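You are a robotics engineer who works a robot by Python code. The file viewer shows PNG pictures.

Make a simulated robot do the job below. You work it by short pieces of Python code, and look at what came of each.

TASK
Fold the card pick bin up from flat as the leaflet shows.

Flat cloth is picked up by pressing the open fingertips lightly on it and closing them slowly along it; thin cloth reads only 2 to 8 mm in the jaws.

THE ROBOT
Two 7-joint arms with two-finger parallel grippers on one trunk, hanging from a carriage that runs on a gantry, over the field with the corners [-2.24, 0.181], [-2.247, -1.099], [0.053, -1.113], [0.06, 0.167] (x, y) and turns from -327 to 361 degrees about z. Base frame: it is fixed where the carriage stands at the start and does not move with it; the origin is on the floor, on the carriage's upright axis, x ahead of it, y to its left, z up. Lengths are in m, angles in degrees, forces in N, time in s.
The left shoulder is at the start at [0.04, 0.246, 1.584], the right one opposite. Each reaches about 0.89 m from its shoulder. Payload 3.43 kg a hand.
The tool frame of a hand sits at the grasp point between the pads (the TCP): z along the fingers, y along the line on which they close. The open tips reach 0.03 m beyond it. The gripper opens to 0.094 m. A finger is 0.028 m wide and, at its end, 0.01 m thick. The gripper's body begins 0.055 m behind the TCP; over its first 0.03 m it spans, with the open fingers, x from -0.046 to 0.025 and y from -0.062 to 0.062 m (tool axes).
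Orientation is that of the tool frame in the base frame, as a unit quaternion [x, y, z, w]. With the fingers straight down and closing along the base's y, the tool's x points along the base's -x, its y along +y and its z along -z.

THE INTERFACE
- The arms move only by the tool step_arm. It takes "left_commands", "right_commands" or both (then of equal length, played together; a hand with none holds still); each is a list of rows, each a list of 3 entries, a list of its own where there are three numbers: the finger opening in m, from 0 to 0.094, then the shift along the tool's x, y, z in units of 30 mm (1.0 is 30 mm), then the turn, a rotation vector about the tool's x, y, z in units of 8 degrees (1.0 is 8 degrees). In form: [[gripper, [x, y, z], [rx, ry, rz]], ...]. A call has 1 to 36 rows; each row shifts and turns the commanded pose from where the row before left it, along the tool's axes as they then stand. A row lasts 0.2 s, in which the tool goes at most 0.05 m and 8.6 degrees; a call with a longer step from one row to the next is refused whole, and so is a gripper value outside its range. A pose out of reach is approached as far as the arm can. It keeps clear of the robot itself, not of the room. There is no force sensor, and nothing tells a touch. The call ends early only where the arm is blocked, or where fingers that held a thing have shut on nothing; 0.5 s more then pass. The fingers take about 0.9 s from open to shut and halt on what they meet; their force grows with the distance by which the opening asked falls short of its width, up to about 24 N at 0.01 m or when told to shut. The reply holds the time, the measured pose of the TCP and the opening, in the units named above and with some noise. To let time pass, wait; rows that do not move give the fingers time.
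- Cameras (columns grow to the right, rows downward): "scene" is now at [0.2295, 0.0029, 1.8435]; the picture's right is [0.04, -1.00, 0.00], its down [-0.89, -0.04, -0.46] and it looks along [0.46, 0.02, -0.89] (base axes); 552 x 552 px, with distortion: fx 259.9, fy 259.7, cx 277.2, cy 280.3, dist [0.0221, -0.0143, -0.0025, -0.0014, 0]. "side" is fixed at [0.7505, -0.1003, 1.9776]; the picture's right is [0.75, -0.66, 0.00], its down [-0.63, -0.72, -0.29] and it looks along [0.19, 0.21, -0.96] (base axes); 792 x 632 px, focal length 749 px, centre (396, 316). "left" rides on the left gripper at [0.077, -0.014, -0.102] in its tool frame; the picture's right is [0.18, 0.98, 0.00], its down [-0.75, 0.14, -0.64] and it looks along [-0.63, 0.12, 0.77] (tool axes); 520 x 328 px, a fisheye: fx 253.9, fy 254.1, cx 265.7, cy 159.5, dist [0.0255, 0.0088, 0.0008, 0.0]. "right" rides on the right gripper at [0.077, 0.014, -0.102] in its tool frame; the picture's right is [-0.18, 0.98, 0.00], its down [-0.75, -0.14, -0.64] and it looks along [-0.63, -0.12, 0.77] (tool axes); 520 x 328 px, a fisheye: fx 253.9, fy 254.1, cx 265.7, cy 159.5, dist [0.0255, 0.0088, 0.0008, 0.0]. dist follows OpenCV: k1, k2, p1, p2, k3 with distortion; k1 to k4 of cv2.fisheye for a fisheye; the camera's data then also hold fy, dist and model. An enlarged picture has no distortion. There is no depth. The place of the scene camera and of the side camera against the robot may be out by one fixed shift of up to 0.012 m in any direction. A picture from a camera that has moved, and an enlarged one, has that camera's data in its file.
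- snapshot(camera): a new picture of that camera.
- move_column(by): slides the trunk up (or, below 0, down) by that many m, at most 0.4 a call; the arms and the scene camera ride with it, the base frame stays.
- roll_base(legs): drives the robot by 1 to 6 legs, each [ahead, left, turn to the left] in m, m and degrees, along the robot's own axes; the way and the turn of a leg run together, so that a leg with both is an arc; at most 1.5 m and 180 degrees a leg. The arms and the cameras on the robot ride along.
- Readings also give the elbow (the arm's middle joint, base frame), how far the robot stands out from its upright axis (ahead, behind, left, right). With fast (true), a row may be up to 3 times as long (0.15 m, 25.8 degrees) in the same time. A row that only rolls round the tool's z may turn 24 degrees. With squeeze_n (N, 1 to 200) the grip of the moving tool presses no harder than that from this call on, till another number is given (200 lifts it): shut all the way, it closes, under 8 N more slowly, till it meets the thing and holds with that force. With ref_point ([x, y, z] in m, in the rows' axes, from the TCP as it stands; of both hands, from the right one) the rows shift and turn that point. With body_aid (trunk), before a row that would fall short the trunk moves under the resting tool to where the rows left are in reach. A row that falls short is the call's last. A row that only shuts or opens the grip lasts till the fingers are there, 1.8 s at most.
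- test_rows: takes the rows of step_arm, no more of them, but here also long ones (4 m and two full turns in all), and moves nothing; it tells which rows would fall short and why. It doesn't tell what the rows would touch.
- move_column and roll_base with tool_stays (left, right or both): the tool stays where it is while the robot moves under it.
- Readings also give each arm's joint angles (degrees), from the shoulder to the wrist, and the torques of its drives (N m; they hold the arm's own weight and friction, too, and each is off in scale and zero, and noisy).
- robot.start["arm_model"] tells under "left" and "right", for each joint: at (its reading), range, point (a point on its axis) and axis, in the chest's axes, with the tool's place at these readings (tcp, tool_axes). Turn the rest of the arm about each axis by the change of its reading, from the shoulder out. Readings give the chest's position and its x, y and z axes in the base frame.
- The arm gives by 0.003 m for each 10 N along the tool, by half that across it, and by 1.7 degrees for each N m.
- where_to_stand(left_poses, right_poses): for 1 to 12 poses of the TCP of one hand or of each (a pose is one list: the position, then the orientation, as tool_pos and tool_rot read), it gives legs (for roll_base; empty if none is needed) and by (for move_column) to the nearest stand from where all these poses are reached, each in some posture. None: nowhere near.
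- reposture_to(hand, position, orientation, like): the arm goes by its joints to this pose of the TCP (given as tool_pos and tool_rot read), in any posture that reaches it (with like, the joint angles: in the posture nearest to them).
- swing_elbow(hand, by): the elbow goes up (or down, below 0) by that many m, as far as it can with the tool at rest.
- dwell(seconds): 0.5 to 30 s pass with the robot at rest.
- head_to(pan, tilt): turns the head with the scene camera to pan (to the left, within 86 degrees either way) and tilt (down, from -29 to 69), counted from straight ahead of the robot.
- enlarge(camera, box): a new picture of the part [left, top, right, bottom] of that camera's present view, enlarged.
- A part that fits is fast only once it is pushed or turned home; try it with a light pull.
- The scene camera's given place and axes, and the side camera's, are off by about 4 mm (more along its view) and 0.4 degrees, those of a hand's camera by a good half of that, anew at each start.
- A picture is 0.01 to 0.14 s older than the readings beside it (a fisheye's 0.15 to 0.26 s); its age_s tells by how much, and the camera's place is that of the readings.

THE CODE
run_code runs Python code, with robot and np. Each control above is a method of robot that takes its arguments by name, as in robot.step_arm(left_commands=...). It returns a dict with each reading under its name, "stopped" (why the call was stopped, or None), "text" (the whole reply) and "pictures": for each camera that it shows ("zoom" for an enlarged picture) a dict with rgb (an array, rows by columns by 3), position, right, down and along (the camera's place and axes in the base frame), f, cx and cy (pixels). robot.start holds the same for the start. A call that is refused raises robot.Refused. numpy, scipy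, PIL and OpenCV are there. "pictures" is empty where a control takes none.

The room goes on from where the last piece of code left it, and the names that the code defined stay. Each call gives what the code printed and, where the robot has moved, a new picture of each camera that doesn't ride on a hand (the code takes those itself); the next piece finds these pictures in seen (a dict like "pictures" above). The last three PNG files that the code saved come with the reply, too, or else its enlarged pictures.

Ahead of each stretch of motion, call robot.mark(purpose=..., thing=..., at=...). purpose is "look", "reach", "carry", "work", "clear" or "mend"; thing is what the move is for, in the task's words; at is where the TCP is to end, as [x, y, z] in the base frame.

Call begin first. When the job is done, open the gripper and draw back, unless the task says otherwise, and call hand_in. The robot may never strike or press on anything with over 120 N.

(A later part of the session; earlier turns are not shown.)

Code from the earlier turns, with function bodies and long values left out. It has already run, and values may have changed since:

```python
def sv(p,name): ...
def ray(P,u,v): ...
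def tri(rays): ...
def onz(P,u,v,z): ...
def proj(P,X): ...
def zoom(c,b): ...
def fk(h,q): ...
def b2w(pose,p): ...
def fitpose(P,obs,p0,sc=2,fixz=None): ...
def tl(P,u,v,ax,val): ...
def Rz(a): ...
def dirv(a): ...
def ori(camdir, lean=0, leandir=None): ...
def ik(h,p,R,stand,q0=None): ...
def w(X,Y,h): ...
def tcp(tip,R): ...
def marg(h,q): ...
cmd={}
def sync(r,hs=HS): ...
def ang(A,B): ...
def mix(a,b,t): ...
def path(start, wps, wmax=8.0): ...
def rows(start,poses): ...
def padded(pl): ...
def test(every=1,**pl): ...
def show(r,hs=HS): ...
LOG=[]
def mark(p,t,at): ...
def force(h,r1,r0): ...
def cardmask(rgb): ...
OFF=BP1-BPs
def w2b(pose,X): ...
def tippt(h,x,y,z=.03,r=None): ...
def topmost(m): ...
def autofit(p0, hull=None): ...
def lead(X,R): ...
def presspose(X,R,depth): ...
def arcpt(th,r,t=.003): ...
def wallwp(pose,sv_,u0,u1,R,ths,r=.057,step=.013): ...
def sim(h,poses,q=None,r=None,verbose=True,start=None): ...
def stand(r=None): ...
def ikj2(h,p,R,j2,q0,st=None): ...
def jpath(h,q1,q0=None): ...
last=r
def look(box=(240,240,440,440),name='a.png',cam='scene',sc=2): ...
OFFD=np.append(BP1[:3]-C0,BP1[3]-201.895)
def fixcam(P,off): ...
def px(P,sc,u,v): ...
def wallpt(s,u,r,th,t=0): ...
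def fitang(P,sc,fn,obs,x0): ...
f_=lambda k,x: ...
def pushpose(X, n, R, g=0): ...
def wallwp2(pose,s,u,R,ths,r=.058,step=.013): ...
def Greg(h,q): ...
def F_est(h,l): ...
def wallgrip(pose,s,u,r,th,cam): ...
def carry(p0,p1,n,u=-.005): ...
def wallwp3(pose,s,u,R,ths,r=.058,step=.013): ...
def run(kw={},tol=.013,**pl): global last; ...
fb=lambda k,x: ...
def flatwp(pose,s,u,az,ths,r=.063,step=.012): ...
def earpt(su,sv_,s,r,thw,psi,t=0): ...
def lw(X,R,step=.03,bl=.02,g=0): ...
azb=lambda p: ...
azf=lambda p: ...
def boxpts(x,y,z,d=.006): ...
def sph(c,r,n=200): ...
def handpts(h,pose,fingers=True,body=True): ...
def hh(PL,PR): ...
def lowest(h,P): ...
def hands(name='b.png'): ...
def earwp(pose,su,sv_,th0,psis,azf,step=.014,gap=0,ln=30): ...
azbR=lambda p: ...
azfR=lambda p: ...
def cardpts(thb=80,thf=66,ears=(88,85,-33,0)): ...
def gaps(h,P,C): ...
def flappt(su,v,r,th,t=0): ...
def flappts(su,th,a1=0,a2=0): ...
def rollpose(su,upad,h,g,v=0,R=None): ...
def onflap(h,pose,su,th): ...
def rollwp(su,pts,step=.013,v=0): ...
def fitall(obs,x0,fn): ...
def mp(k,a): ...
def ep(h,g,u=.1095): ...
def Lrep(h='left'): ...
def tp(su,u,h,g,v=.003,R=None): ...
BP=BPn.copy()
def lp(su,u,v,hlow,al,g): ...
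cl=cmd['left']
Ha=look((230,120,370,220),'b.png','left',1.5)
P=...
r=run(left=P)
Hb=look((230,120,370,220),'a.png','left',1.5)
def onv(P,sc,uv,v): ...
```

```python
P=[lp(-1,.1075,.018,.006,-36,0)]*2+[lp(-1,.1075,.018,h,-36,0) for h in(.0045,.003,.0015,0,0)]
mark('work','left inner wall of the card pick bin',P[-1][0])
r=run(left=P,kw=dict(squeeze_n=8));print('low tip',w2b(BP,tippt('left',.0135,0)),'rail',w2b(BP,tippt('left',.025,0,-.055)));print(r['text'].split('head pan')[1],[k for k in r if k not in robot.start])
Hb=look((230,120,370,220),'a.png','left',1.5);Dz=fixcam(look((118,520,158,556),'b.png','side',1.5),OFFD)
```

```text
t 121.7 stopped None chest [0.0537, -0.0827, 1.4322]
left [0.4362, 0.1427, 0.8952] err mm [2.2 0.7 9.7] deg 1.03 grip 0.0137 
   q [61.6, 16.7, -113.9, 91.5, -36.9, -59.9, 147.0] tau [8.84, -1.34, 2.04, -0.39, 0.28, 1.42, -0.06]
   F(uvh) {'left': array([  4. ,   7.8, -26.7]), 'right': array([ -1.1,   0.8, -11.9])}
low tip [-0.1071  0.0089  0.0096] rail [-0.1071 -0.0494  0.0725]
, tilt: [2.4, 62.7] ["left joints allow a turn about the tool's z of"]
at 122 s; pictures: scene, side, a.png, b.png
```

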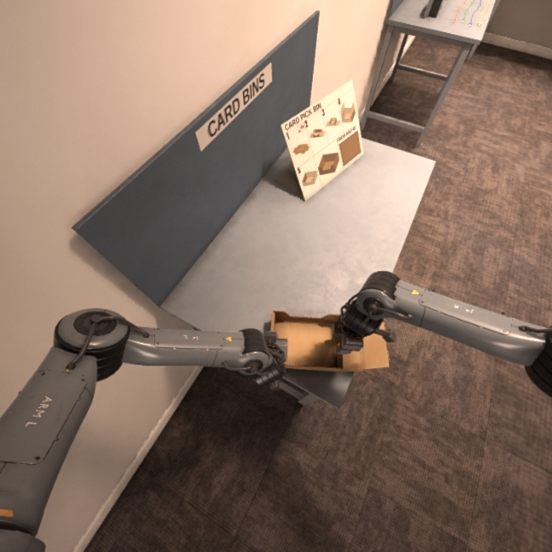

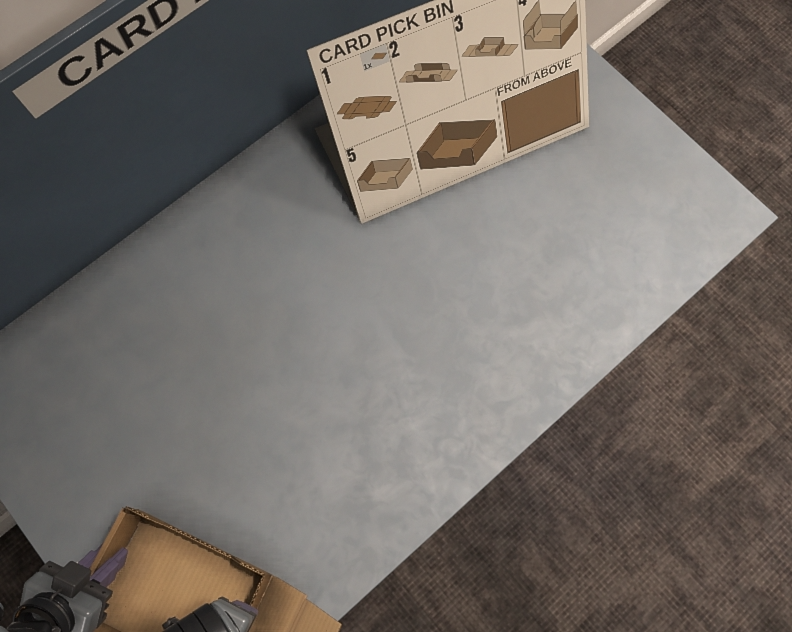

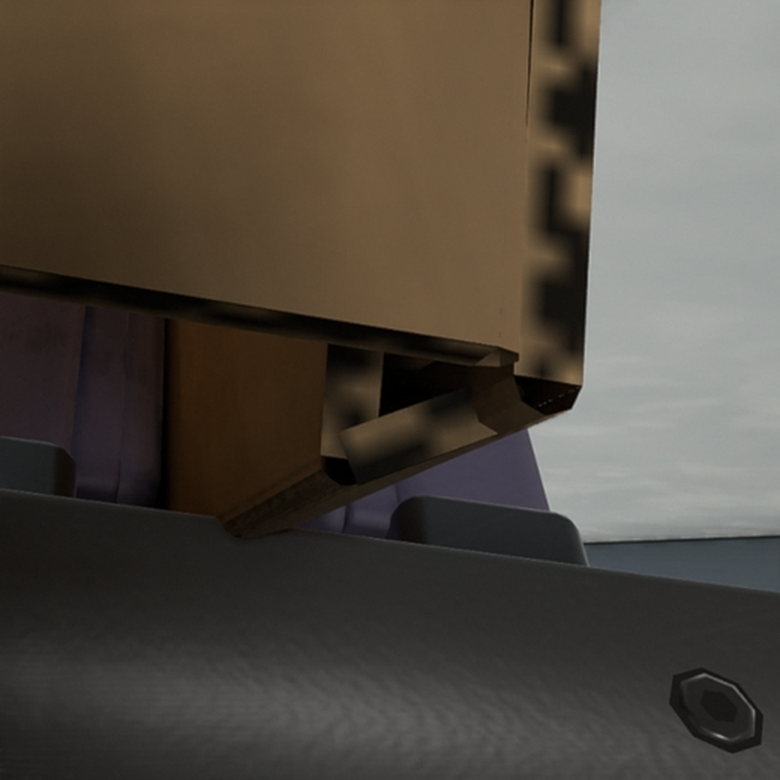

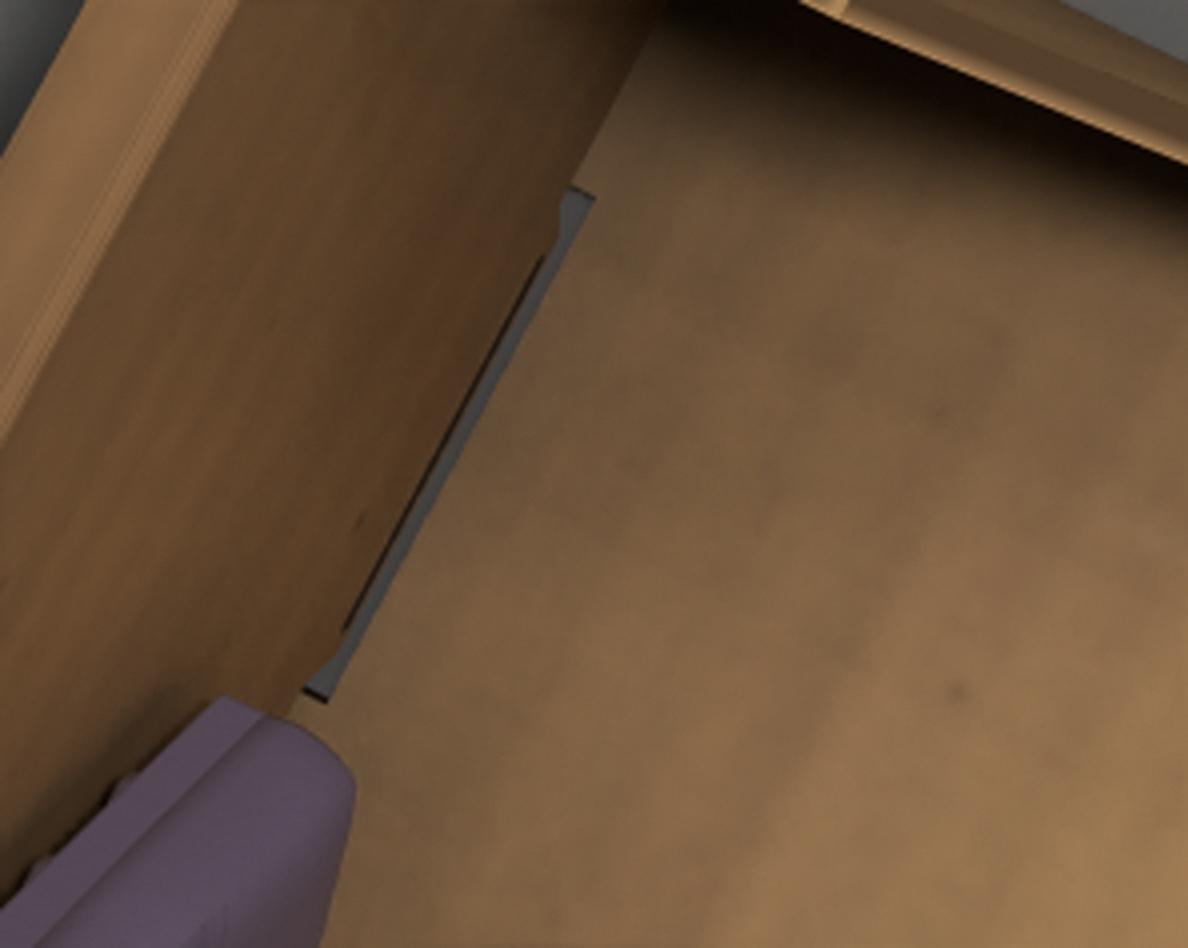

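```python
import inspect
Z=look((230,275,380,425),'a.png','scene',1.5)
Z2=look((50,495,200,632),'b.png','side',1.5)
H=hands('c.png')
print(last['text'])
```

```text
time: 121.7
left_tool_pos: [0.4362, 0.1427, 0.8952]
left_tool_rot: [-0.21, 0.93, 0.063, 0.295]
left_gripper_width: 0.0137
left_joint angles: [61.6, 16.7, -113.9, 91.5, -36.9, -59.9, 147.0]
left_joint torques: [8.84, -1.34, 2.04, -0.39, 0.28, 1.42, -0.06]
left_elbow: [0.208, 0.3437, 1.2626]
right_tool_pos: [0.5229, -0.0484, 0.9499]
right_tool_rot: [0.834, -0.552, 0.001, -0.002]
right_gripper_width: 0.0562
right_joint angles: [67.3, 34.3, -97.2, 93.0, -70.4, -19.8, 59.3]
right_joint torques: [13.52, 0.21, 6.25, 1.63, 0.28, -0.08, 0.12]
right_elbow: [0.5134, -0.3176, 1.3106]
left joints allow a turn about the tool's z of: [360.0, -180.0]
trunk travel left (down, up): [-0.584, 0.197]
robot x, y, heading: [0.0526, -0.0808, 25.8]
stands out: [0.523, 0.094, 0.392, 0.484]
chest position: [0.0537, -0.0827, 1.4322]
chest axes: [[0.9004, 0.435, 0.0011], [-0.435, 0.9004, 0.0005], [-0.0007, -0.0009, 1.0]]
head pan, tilt: [2.4, 62.7]
at 123 s; pictures: a.png, b.png, c.png
```

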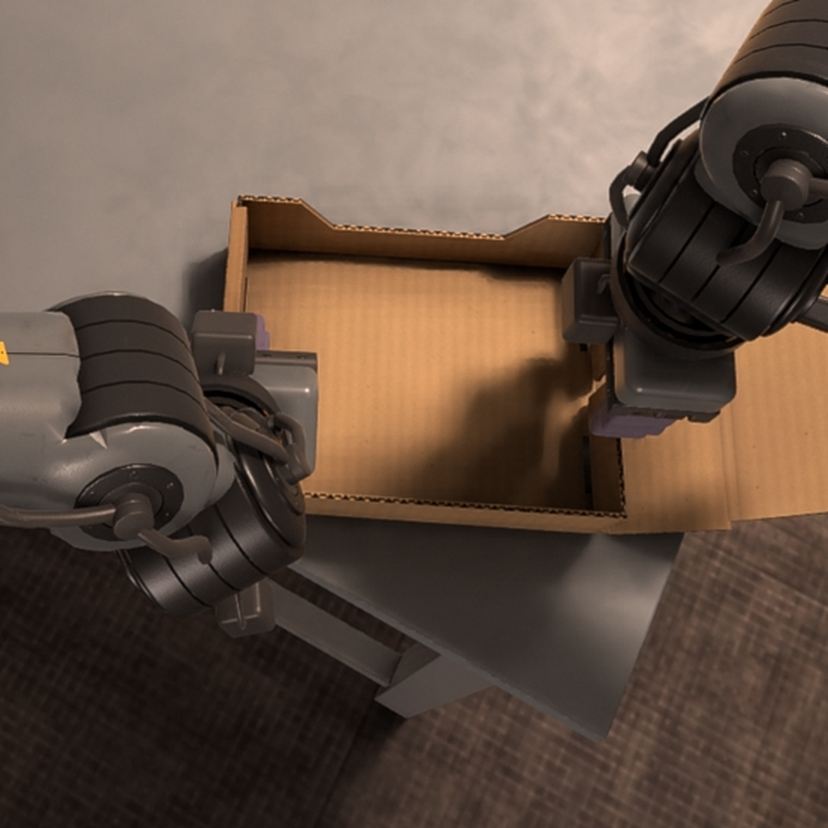

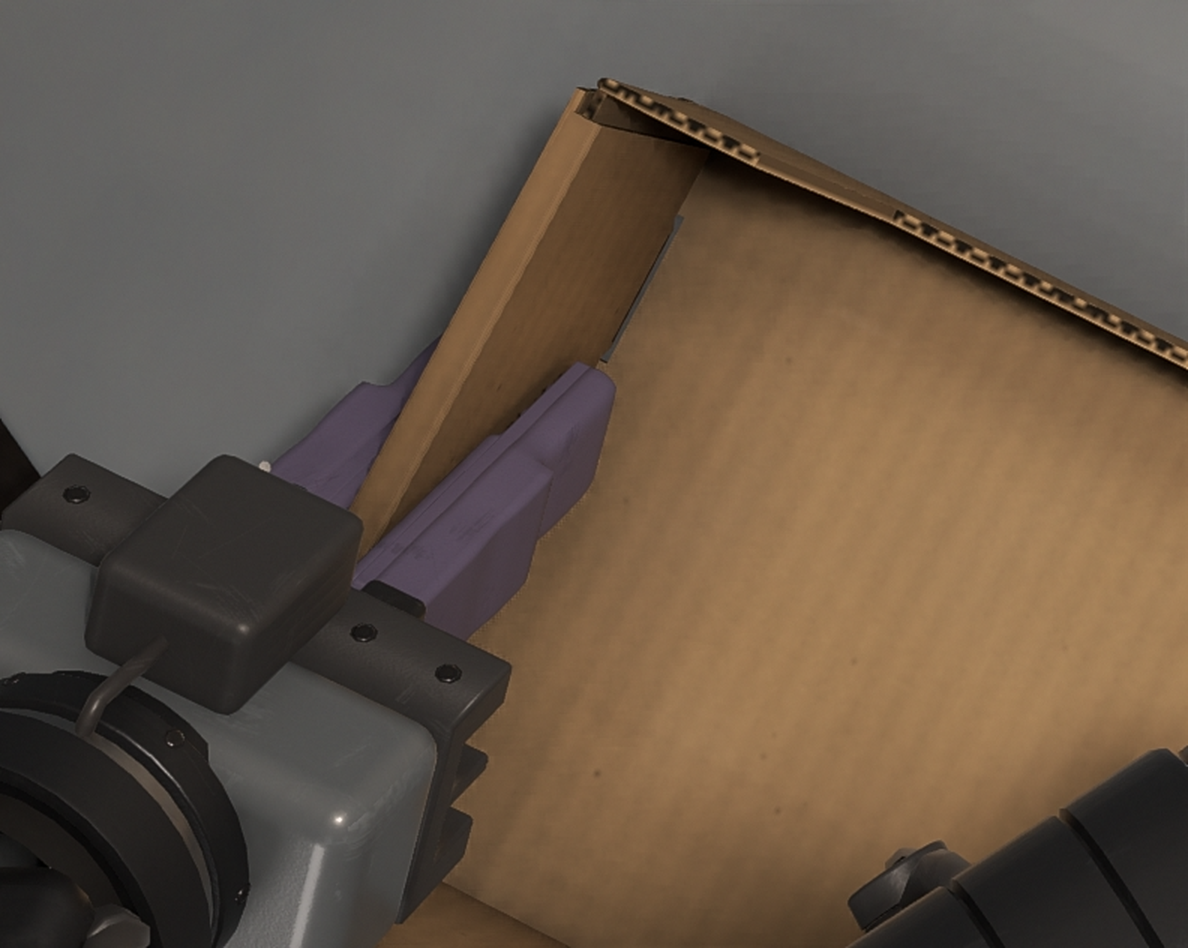

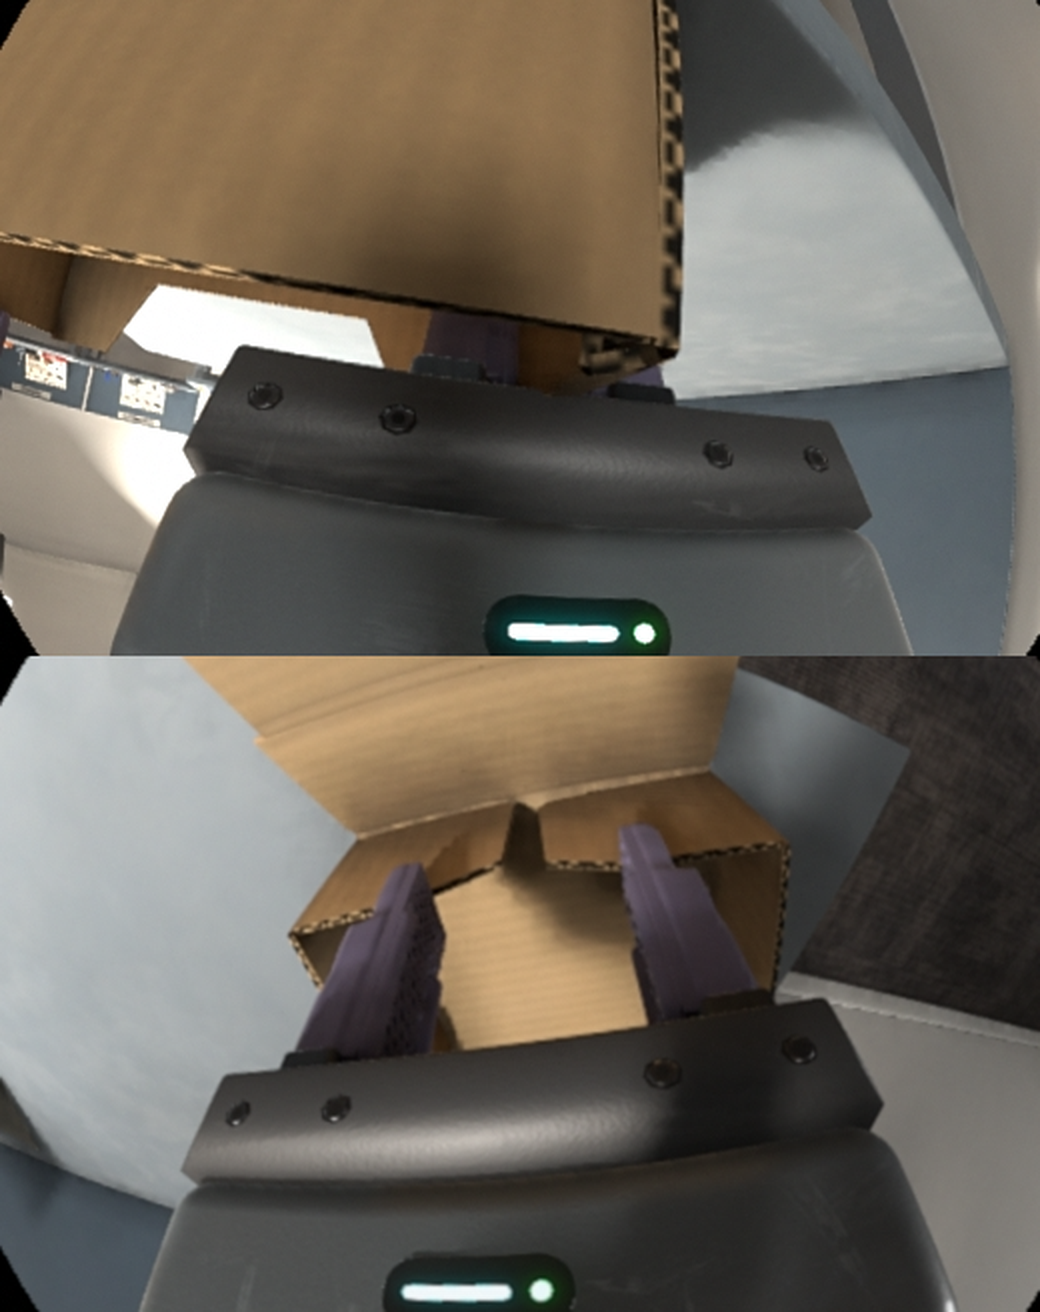

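```python
Z2=look((112,500,162,550),'a.png','side',1.5)
Z3=look((230,120,370,220),'b.png','left',2)
Z4=look((255,300,295,340),'c.png','scene',1.5)
for l in LOG[-8:]:
    print(l['time'], l['left_tool_pos'], l['left_gripper_width'], [x for x in l['text'].split('\n') if not x.startswith(('left','right','time','trunk','robot','stands','chest','head'))])
```

```text
107.0 [0.4409, 0.1319, 0.9438] 0.0453 []
110.3 [0.4397, 0.1334, 0.9534] 0.0448 []
111.5 [0.4419, 0.1314, 0.9356] 0.0451 []
112.8 [0.44, 0.136, 0.9138] 0.0351 []
114.7 [0.4378, 0.142, 0.9067] 0.0142 []
117.6 [0.438, 0.1391, 0.8972] 0.0201 []
119.4 [0.4357, 0.1426, 0.8971] 0.0136 []
121.7 [0.4362, 0.1427, 0.8952] 0.0137 []
at 123 s; pictures: a.png, b.png, c.png
```

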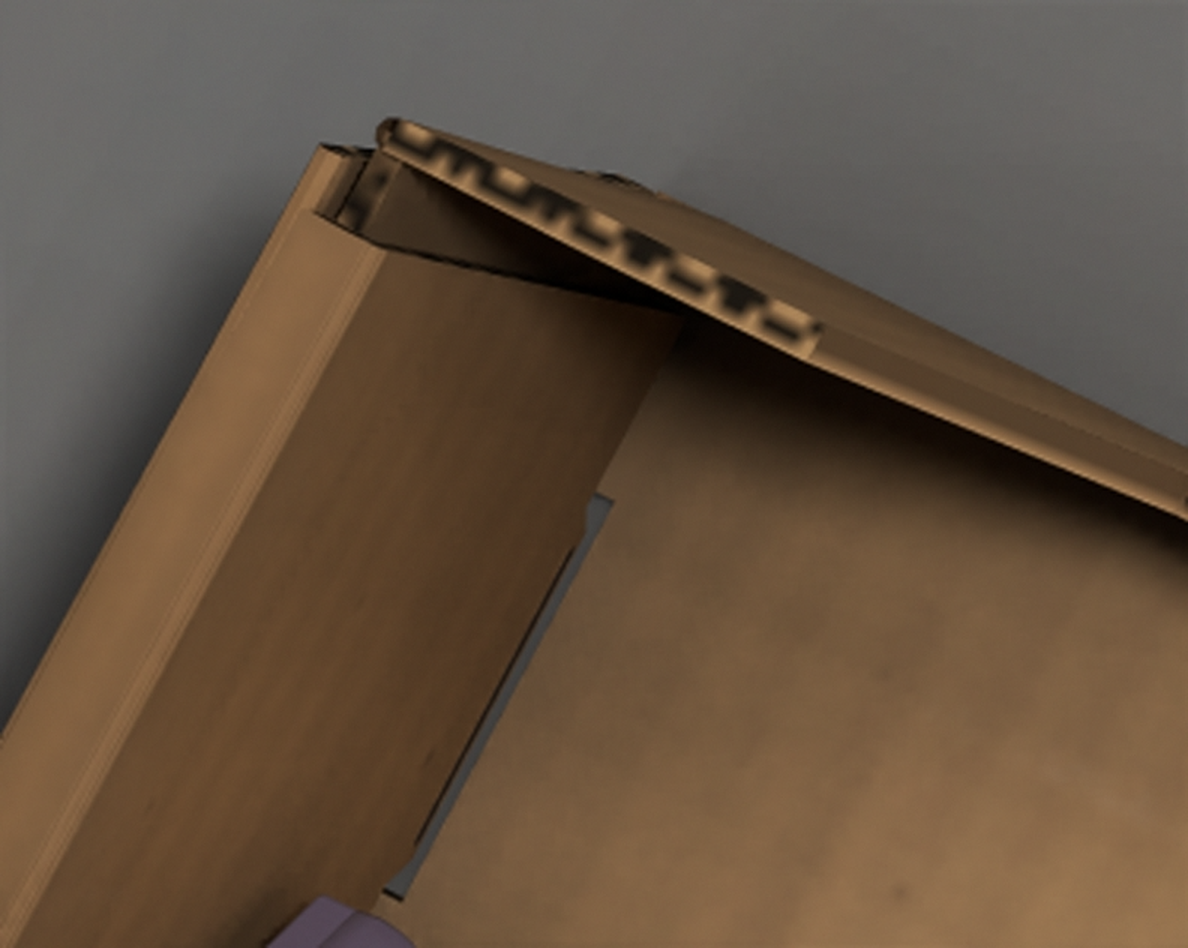

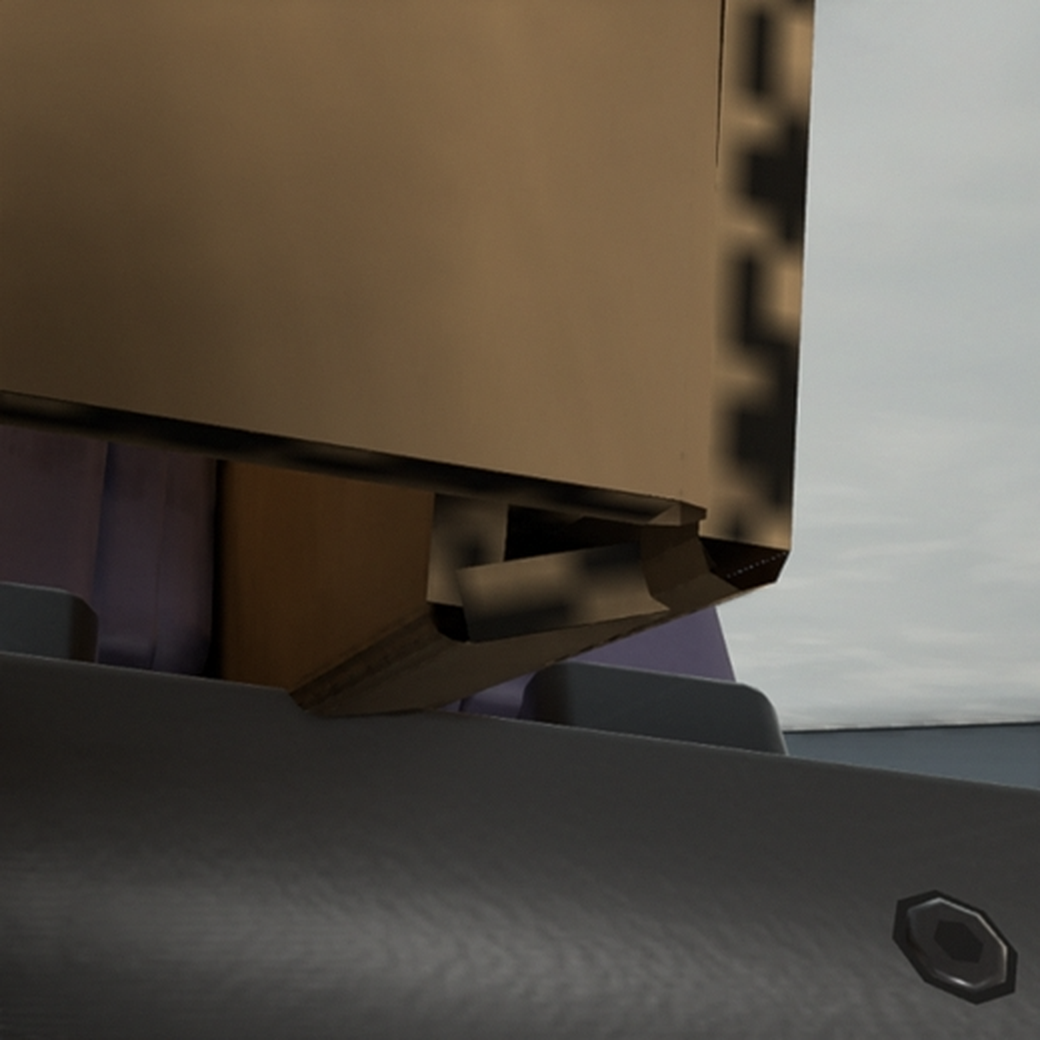

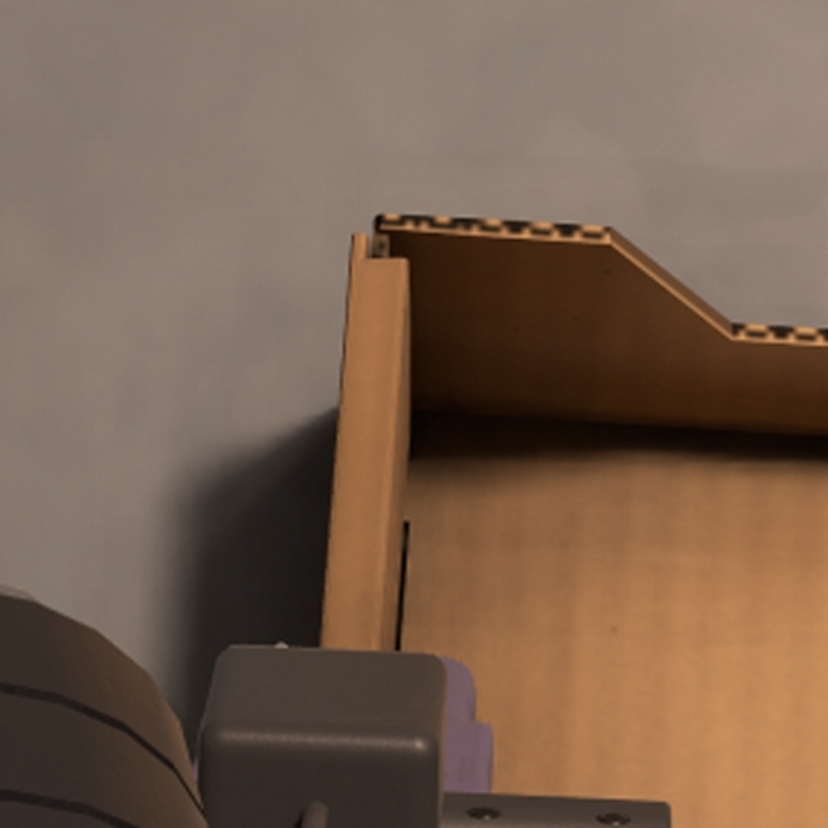

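```python
def extra(l): return [x for x in l['text'].split('\n') if not x.startswith(('left','right','time','trunk','robot','stands','chest','head'))]
tg=lp(-1,.1075,.018,-.006,-36,0)
P=path(cmd['left'],[(*tg,.002)])
mark('work','left inner wall: press its top down till the tabs drop into the slots',tg[0]+[0,0,.013])
r=run(left=P,tol=.022)
print(extra(r));Lrep()
Z2=look((112,500,162,550),'a.png','side',1.5)
Z3=look((230,120,370,220),'b.png','left',2)
```

```text
t 123.9 stopped None chest [0.0538, -0.0827, 1.432]
left [0.4358, 0.1413, 0.8919] err mm [ 1.8 -0.7 12.4] deg 1.55 grip 0.0143 
   q [59.4, 17.8, -111.3, 91.2, -35.8, -60.3, 143.2] tau [5.89, 1.22, -0.43, -1.63, -0.01, 1.89, -0.09]
   F(uvh) {'left': array([  3.5,   9.3, -34.9]), 'right': array([ -0.6,   0.9, -10.6])}
[]
left pads [array([-0.1132,  0.0187,  0.0139]), array([-0.0989,  0.0187,  0.0139])]
at 124 s; pictures: scene, side, a.png, b.png
```

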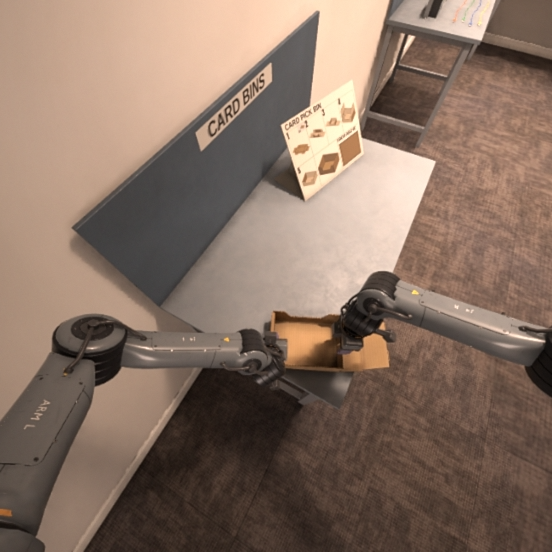

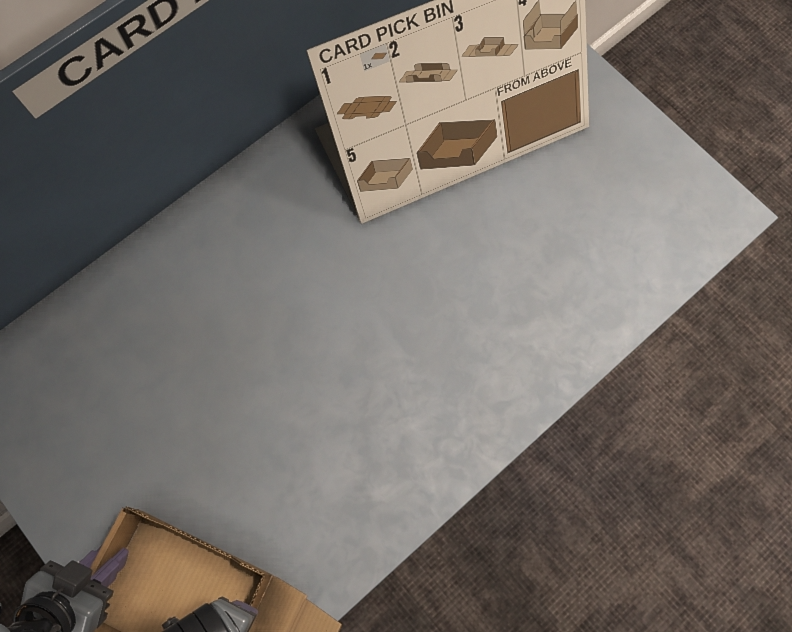

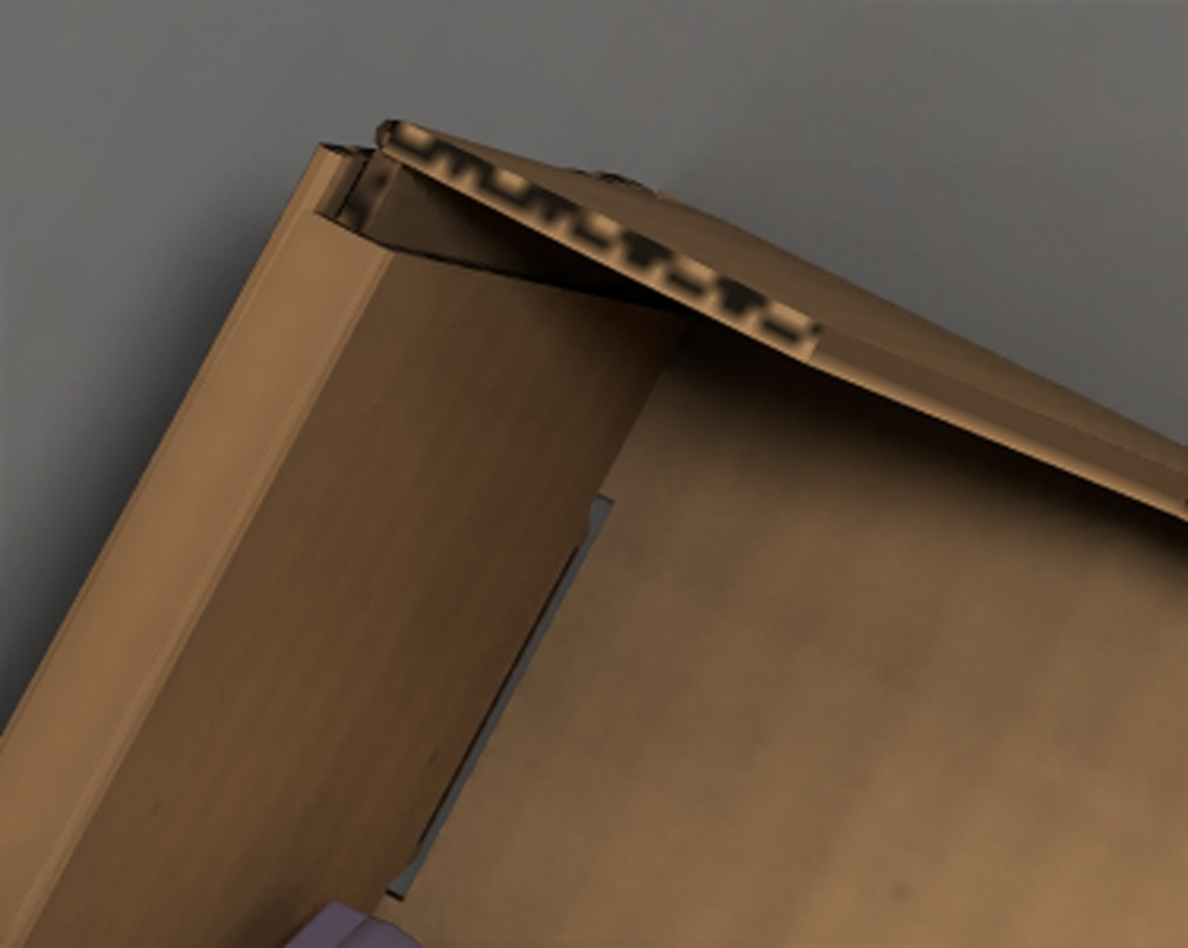

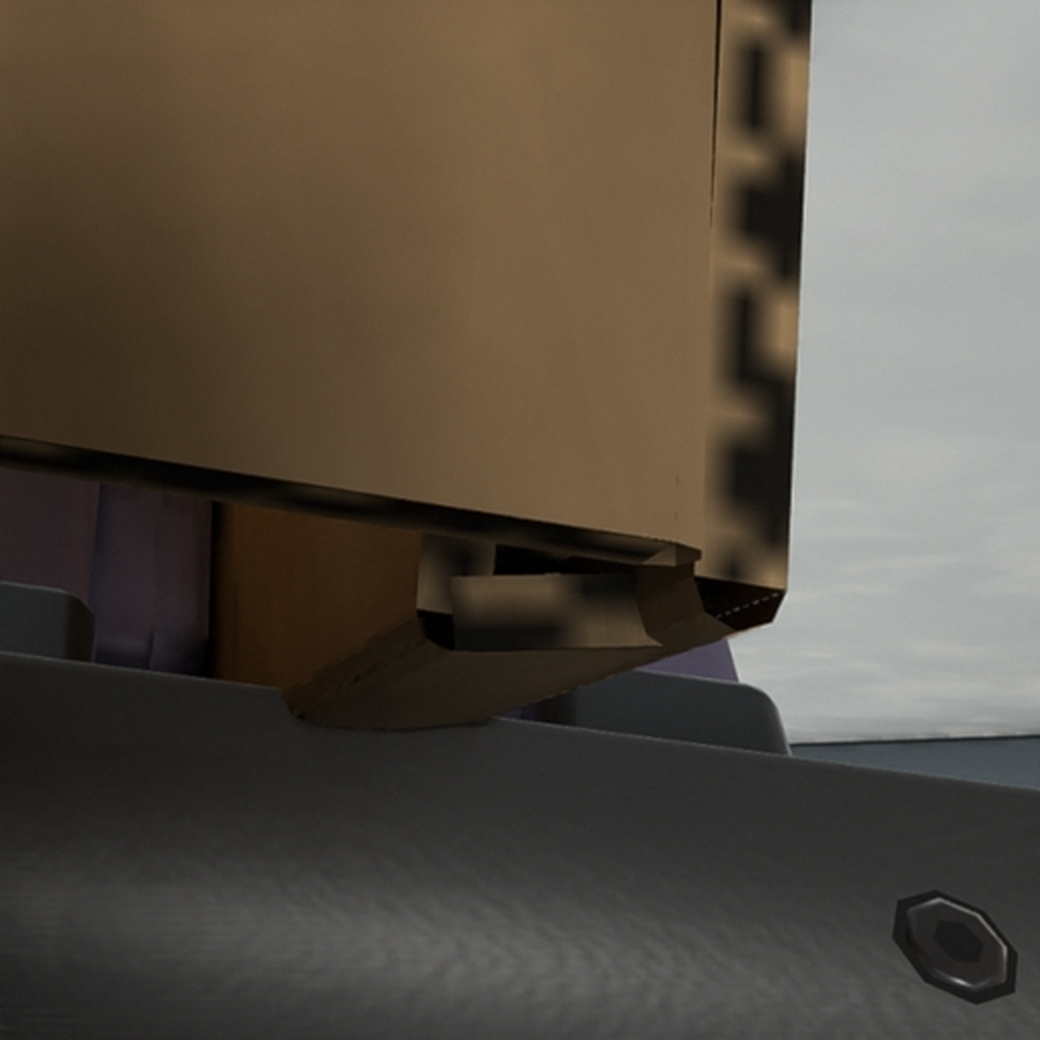

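```python
tg=lp(-1,.1075,.018,-.011,-36,0)
P=path(cmd['left'],[(*tg,.002)])
r=run(left=P,tol=.024)
print(extra(r));Lrep()
Z2=look((112,500,162,550),'a.png','side',1.5)
Z3=look((230,120,370,220),'b.png','left',2)
```

```text
t 124.6 stopped None chest [0.0538, -0.0825, 1.432]
left [0.4344, 0.141, 0.891] err mm [ 0.4 -1.  16.5] deg 2.05 grip 0.0143 
   q [59.1, 17.8, -110.7, 91.0, -36.3, -59.8, 143.1] tau [2.86, 1.95, -2.61, -4.27, -0.2, 2.18, -0.1]
   F(uvh) {'left': array([  4.1,  13.3, -46. ]), 'right': array([ -1.3,   1.9, -12.4])}
[]
left pads [array([-0.1136,  0.017 ,  0.0128]), array([-0.0993,  0.0171,  0.0129])]
at 125 s; pictures: scene, side, a.png, b.png
```

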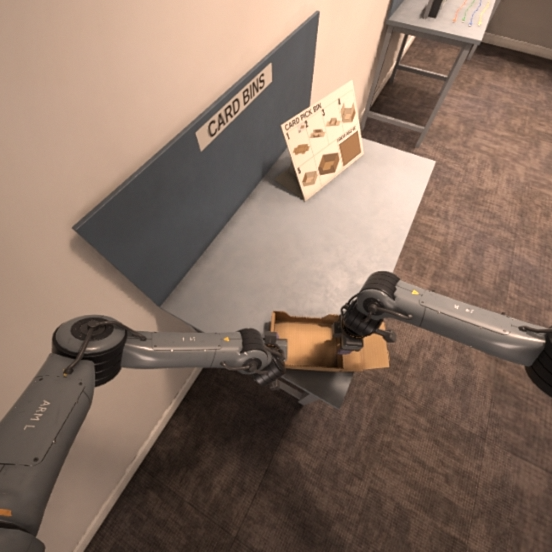

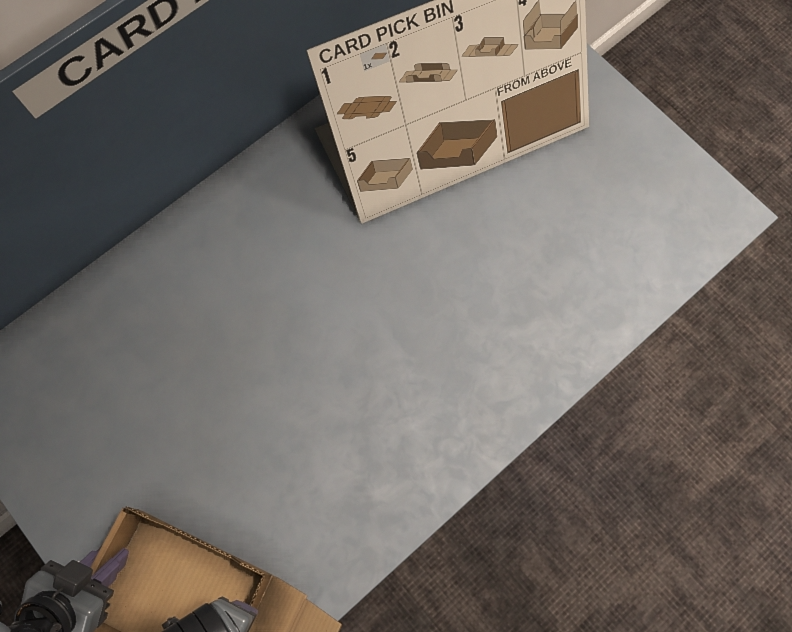

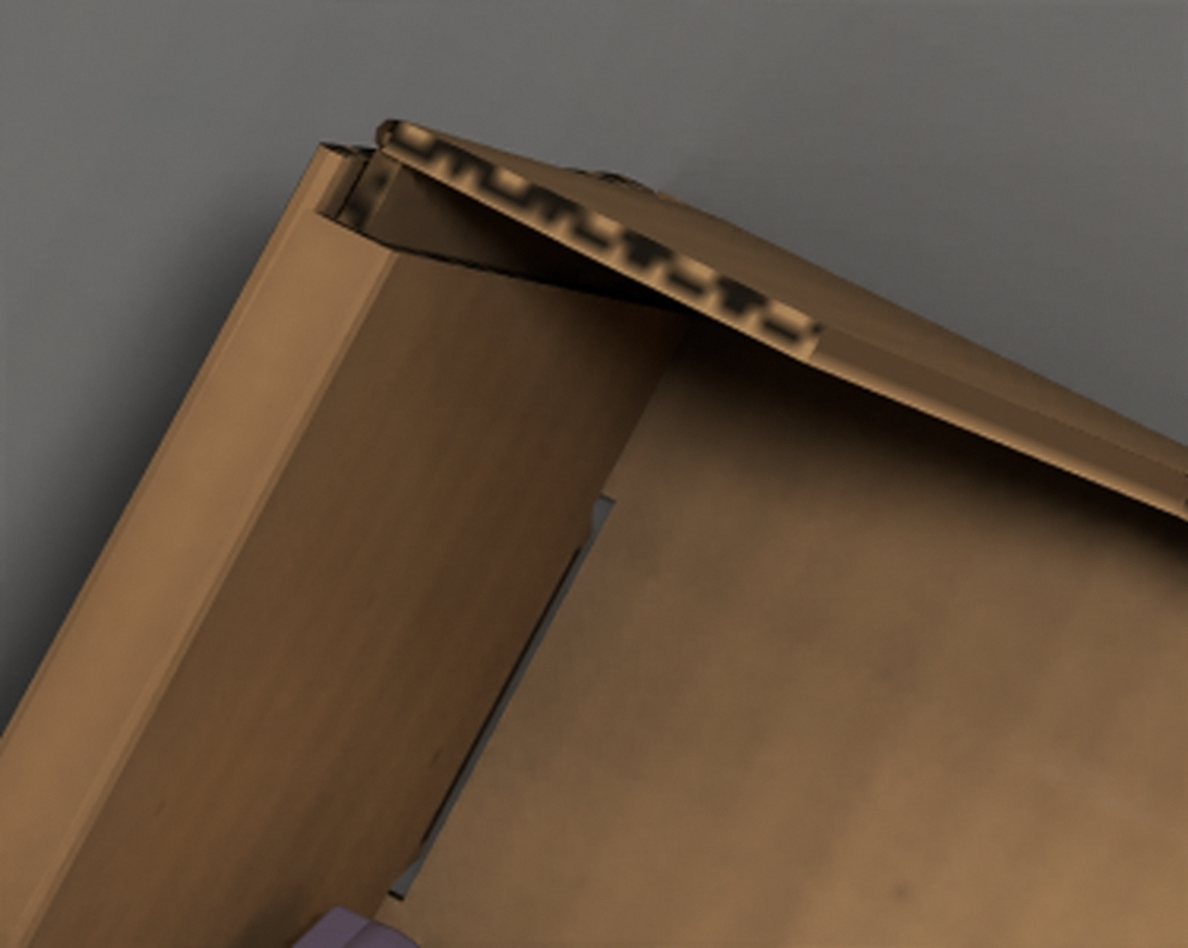

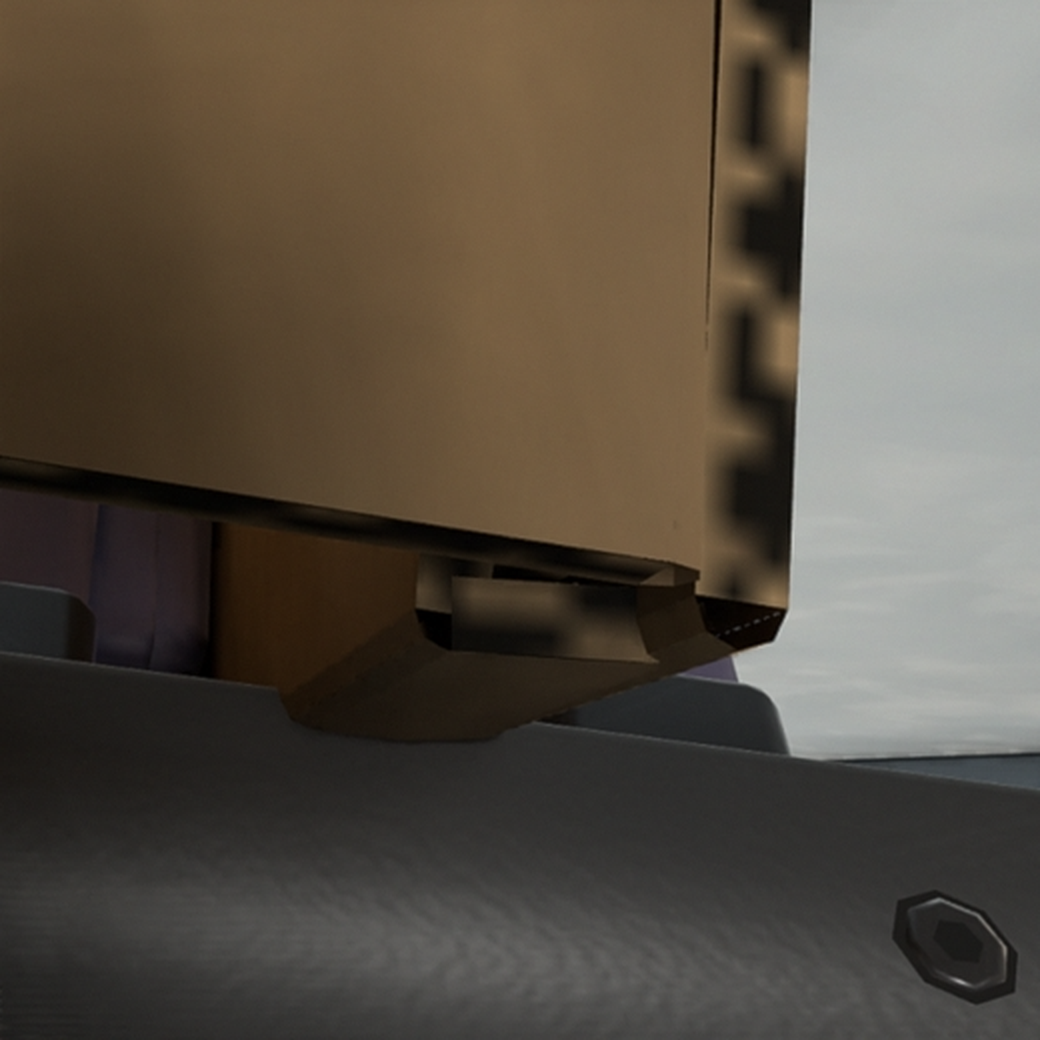

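```python
tg=lp(-1,.1075,.018,-.011,-36,.021)
mark('work','left inner wall: ease the pinch to check that the tabs hold',last['left_tool_pos'])
r=run(left=[tg,tg],tol=.024)
print(extra(r));Lrep()
Z2=look((112,500,162,550),'a.png','side',1.5)
Z3=look((230,120,370,220),'b.png','left',2)
```

```text
t 125.8 stopped None chest [0.0538, -0.0825, 1.4318]
left [0.4361, 0.1411, 0.8905] err mm [ 2.1 -0.9 16. ] deg 2.83 grip 0.0252 
   q [59.0, 18.0, -110.3, 90.9, -36.5, -59.1, 142.8] tau [4.55, 0.9, -2.09, -2.7, 0.14, 1.64, 0.12]
   F(uvh) {'left': array([  3.9,  11.2, -39.6]), 'right': array([ -1.2,   1.3, -10.9])}
[]
left pads [array([-0.1183,  0.0183,  0.012 ]), array([-0.0931,  0.0184,  0.0122])]
at 126 s; pictures: scene, side, a.png, b.png
```

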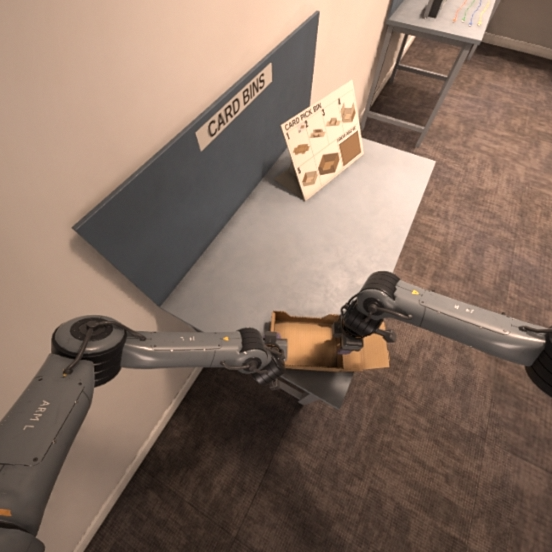

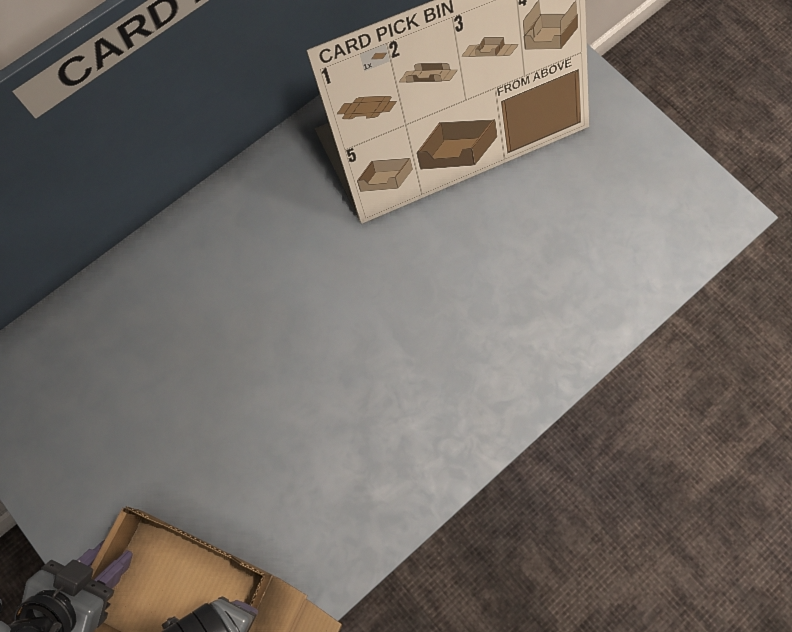

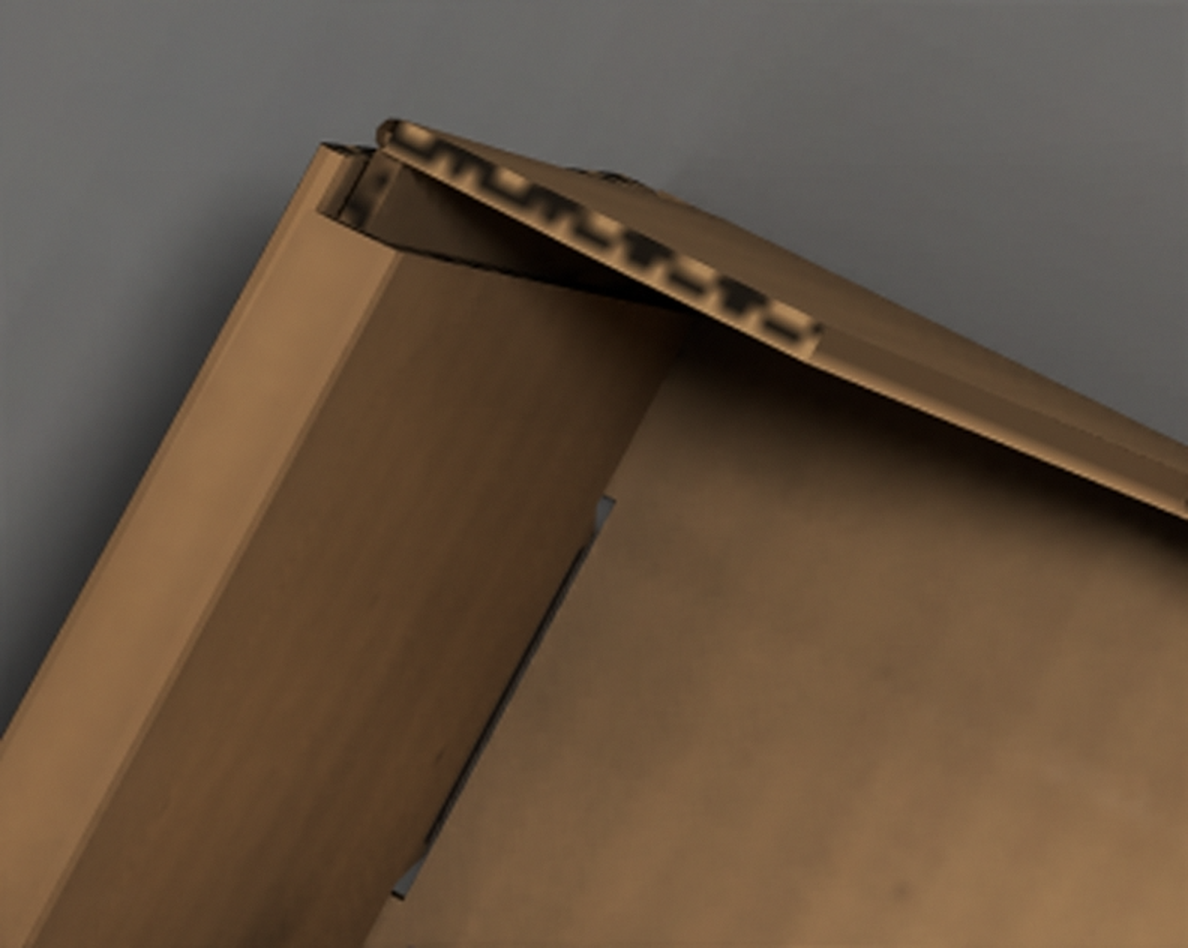

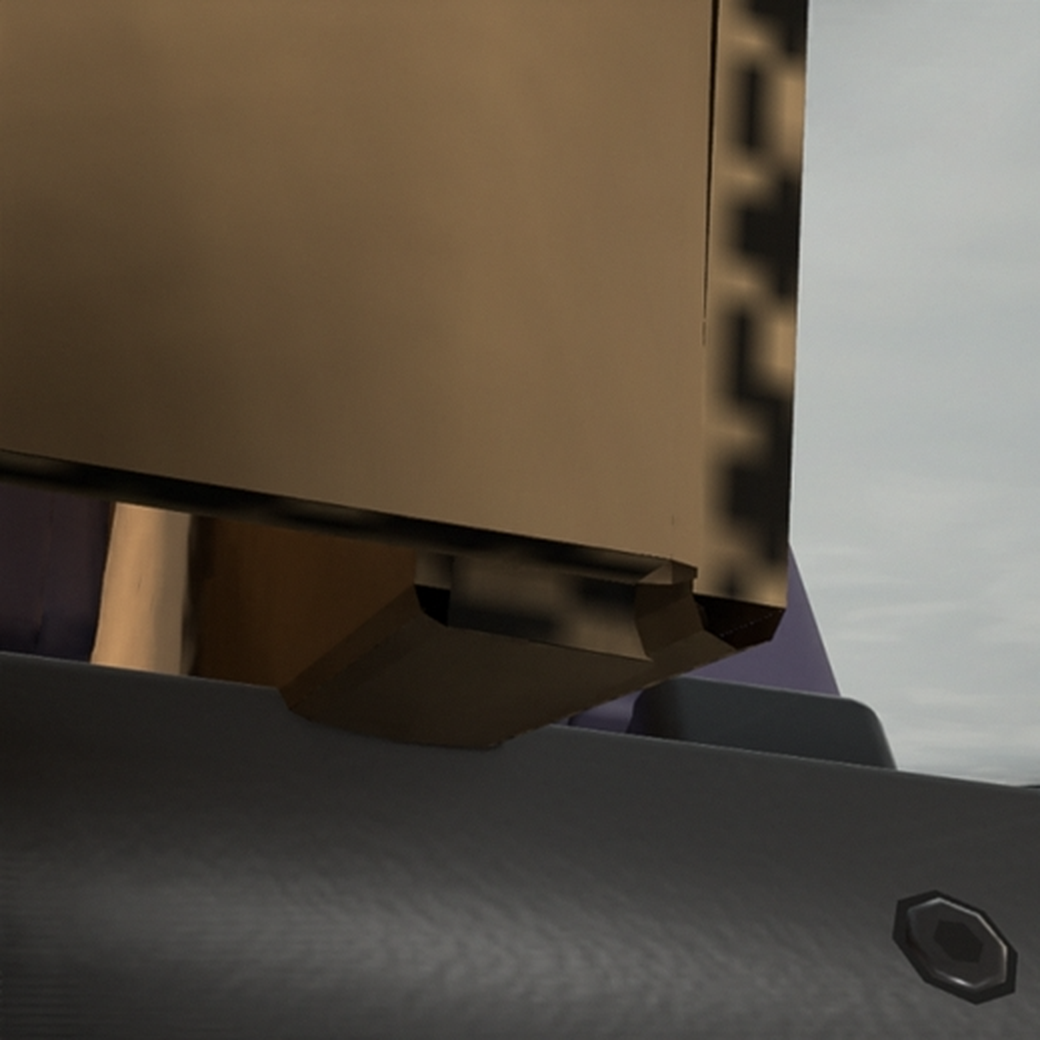

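```python
tg=lp(-1,.1062,.018,.011,-36,.021)
P=path(cmd['left'],[(*tg,.006)])
mark('work','left inner wall: ease off the top to check that the tabs hold',tg[0])
r=run(left=P,tol=.024)
print(extra(r));Lrep()
Z2=look((112,500,162,550),'a.png','side',1.5)
Z3=look((230,120,370,220),'b.png','left',2)
```

```text
t 127.1 stopped None chest [0.0525, -0.0838, 1.4309]
left [0.4356, 0.1402, 0.8963] err mm [ 1.  -0.6 -0.2] deg 0.6 grip 0.0222 
   q [59.3, 18.1, -111.3, 92.2, -34.8, -62.1, 142.4] tau [17.38, -1.62, 6.59, 3.32, 0.63, -0.5, -0.14]
   F(uvh) {'left': array([ 0.1,  2.2, -2.1]), 'right': array([  0.3,  -0.4, -10.5])}
[]
left pads [array([-0.1164,  0.0185,  0.0186]), array([-0.0942,  0.0186,  0.0187])]
at 127 s; pictures: scene, side, a.png, b.png
```

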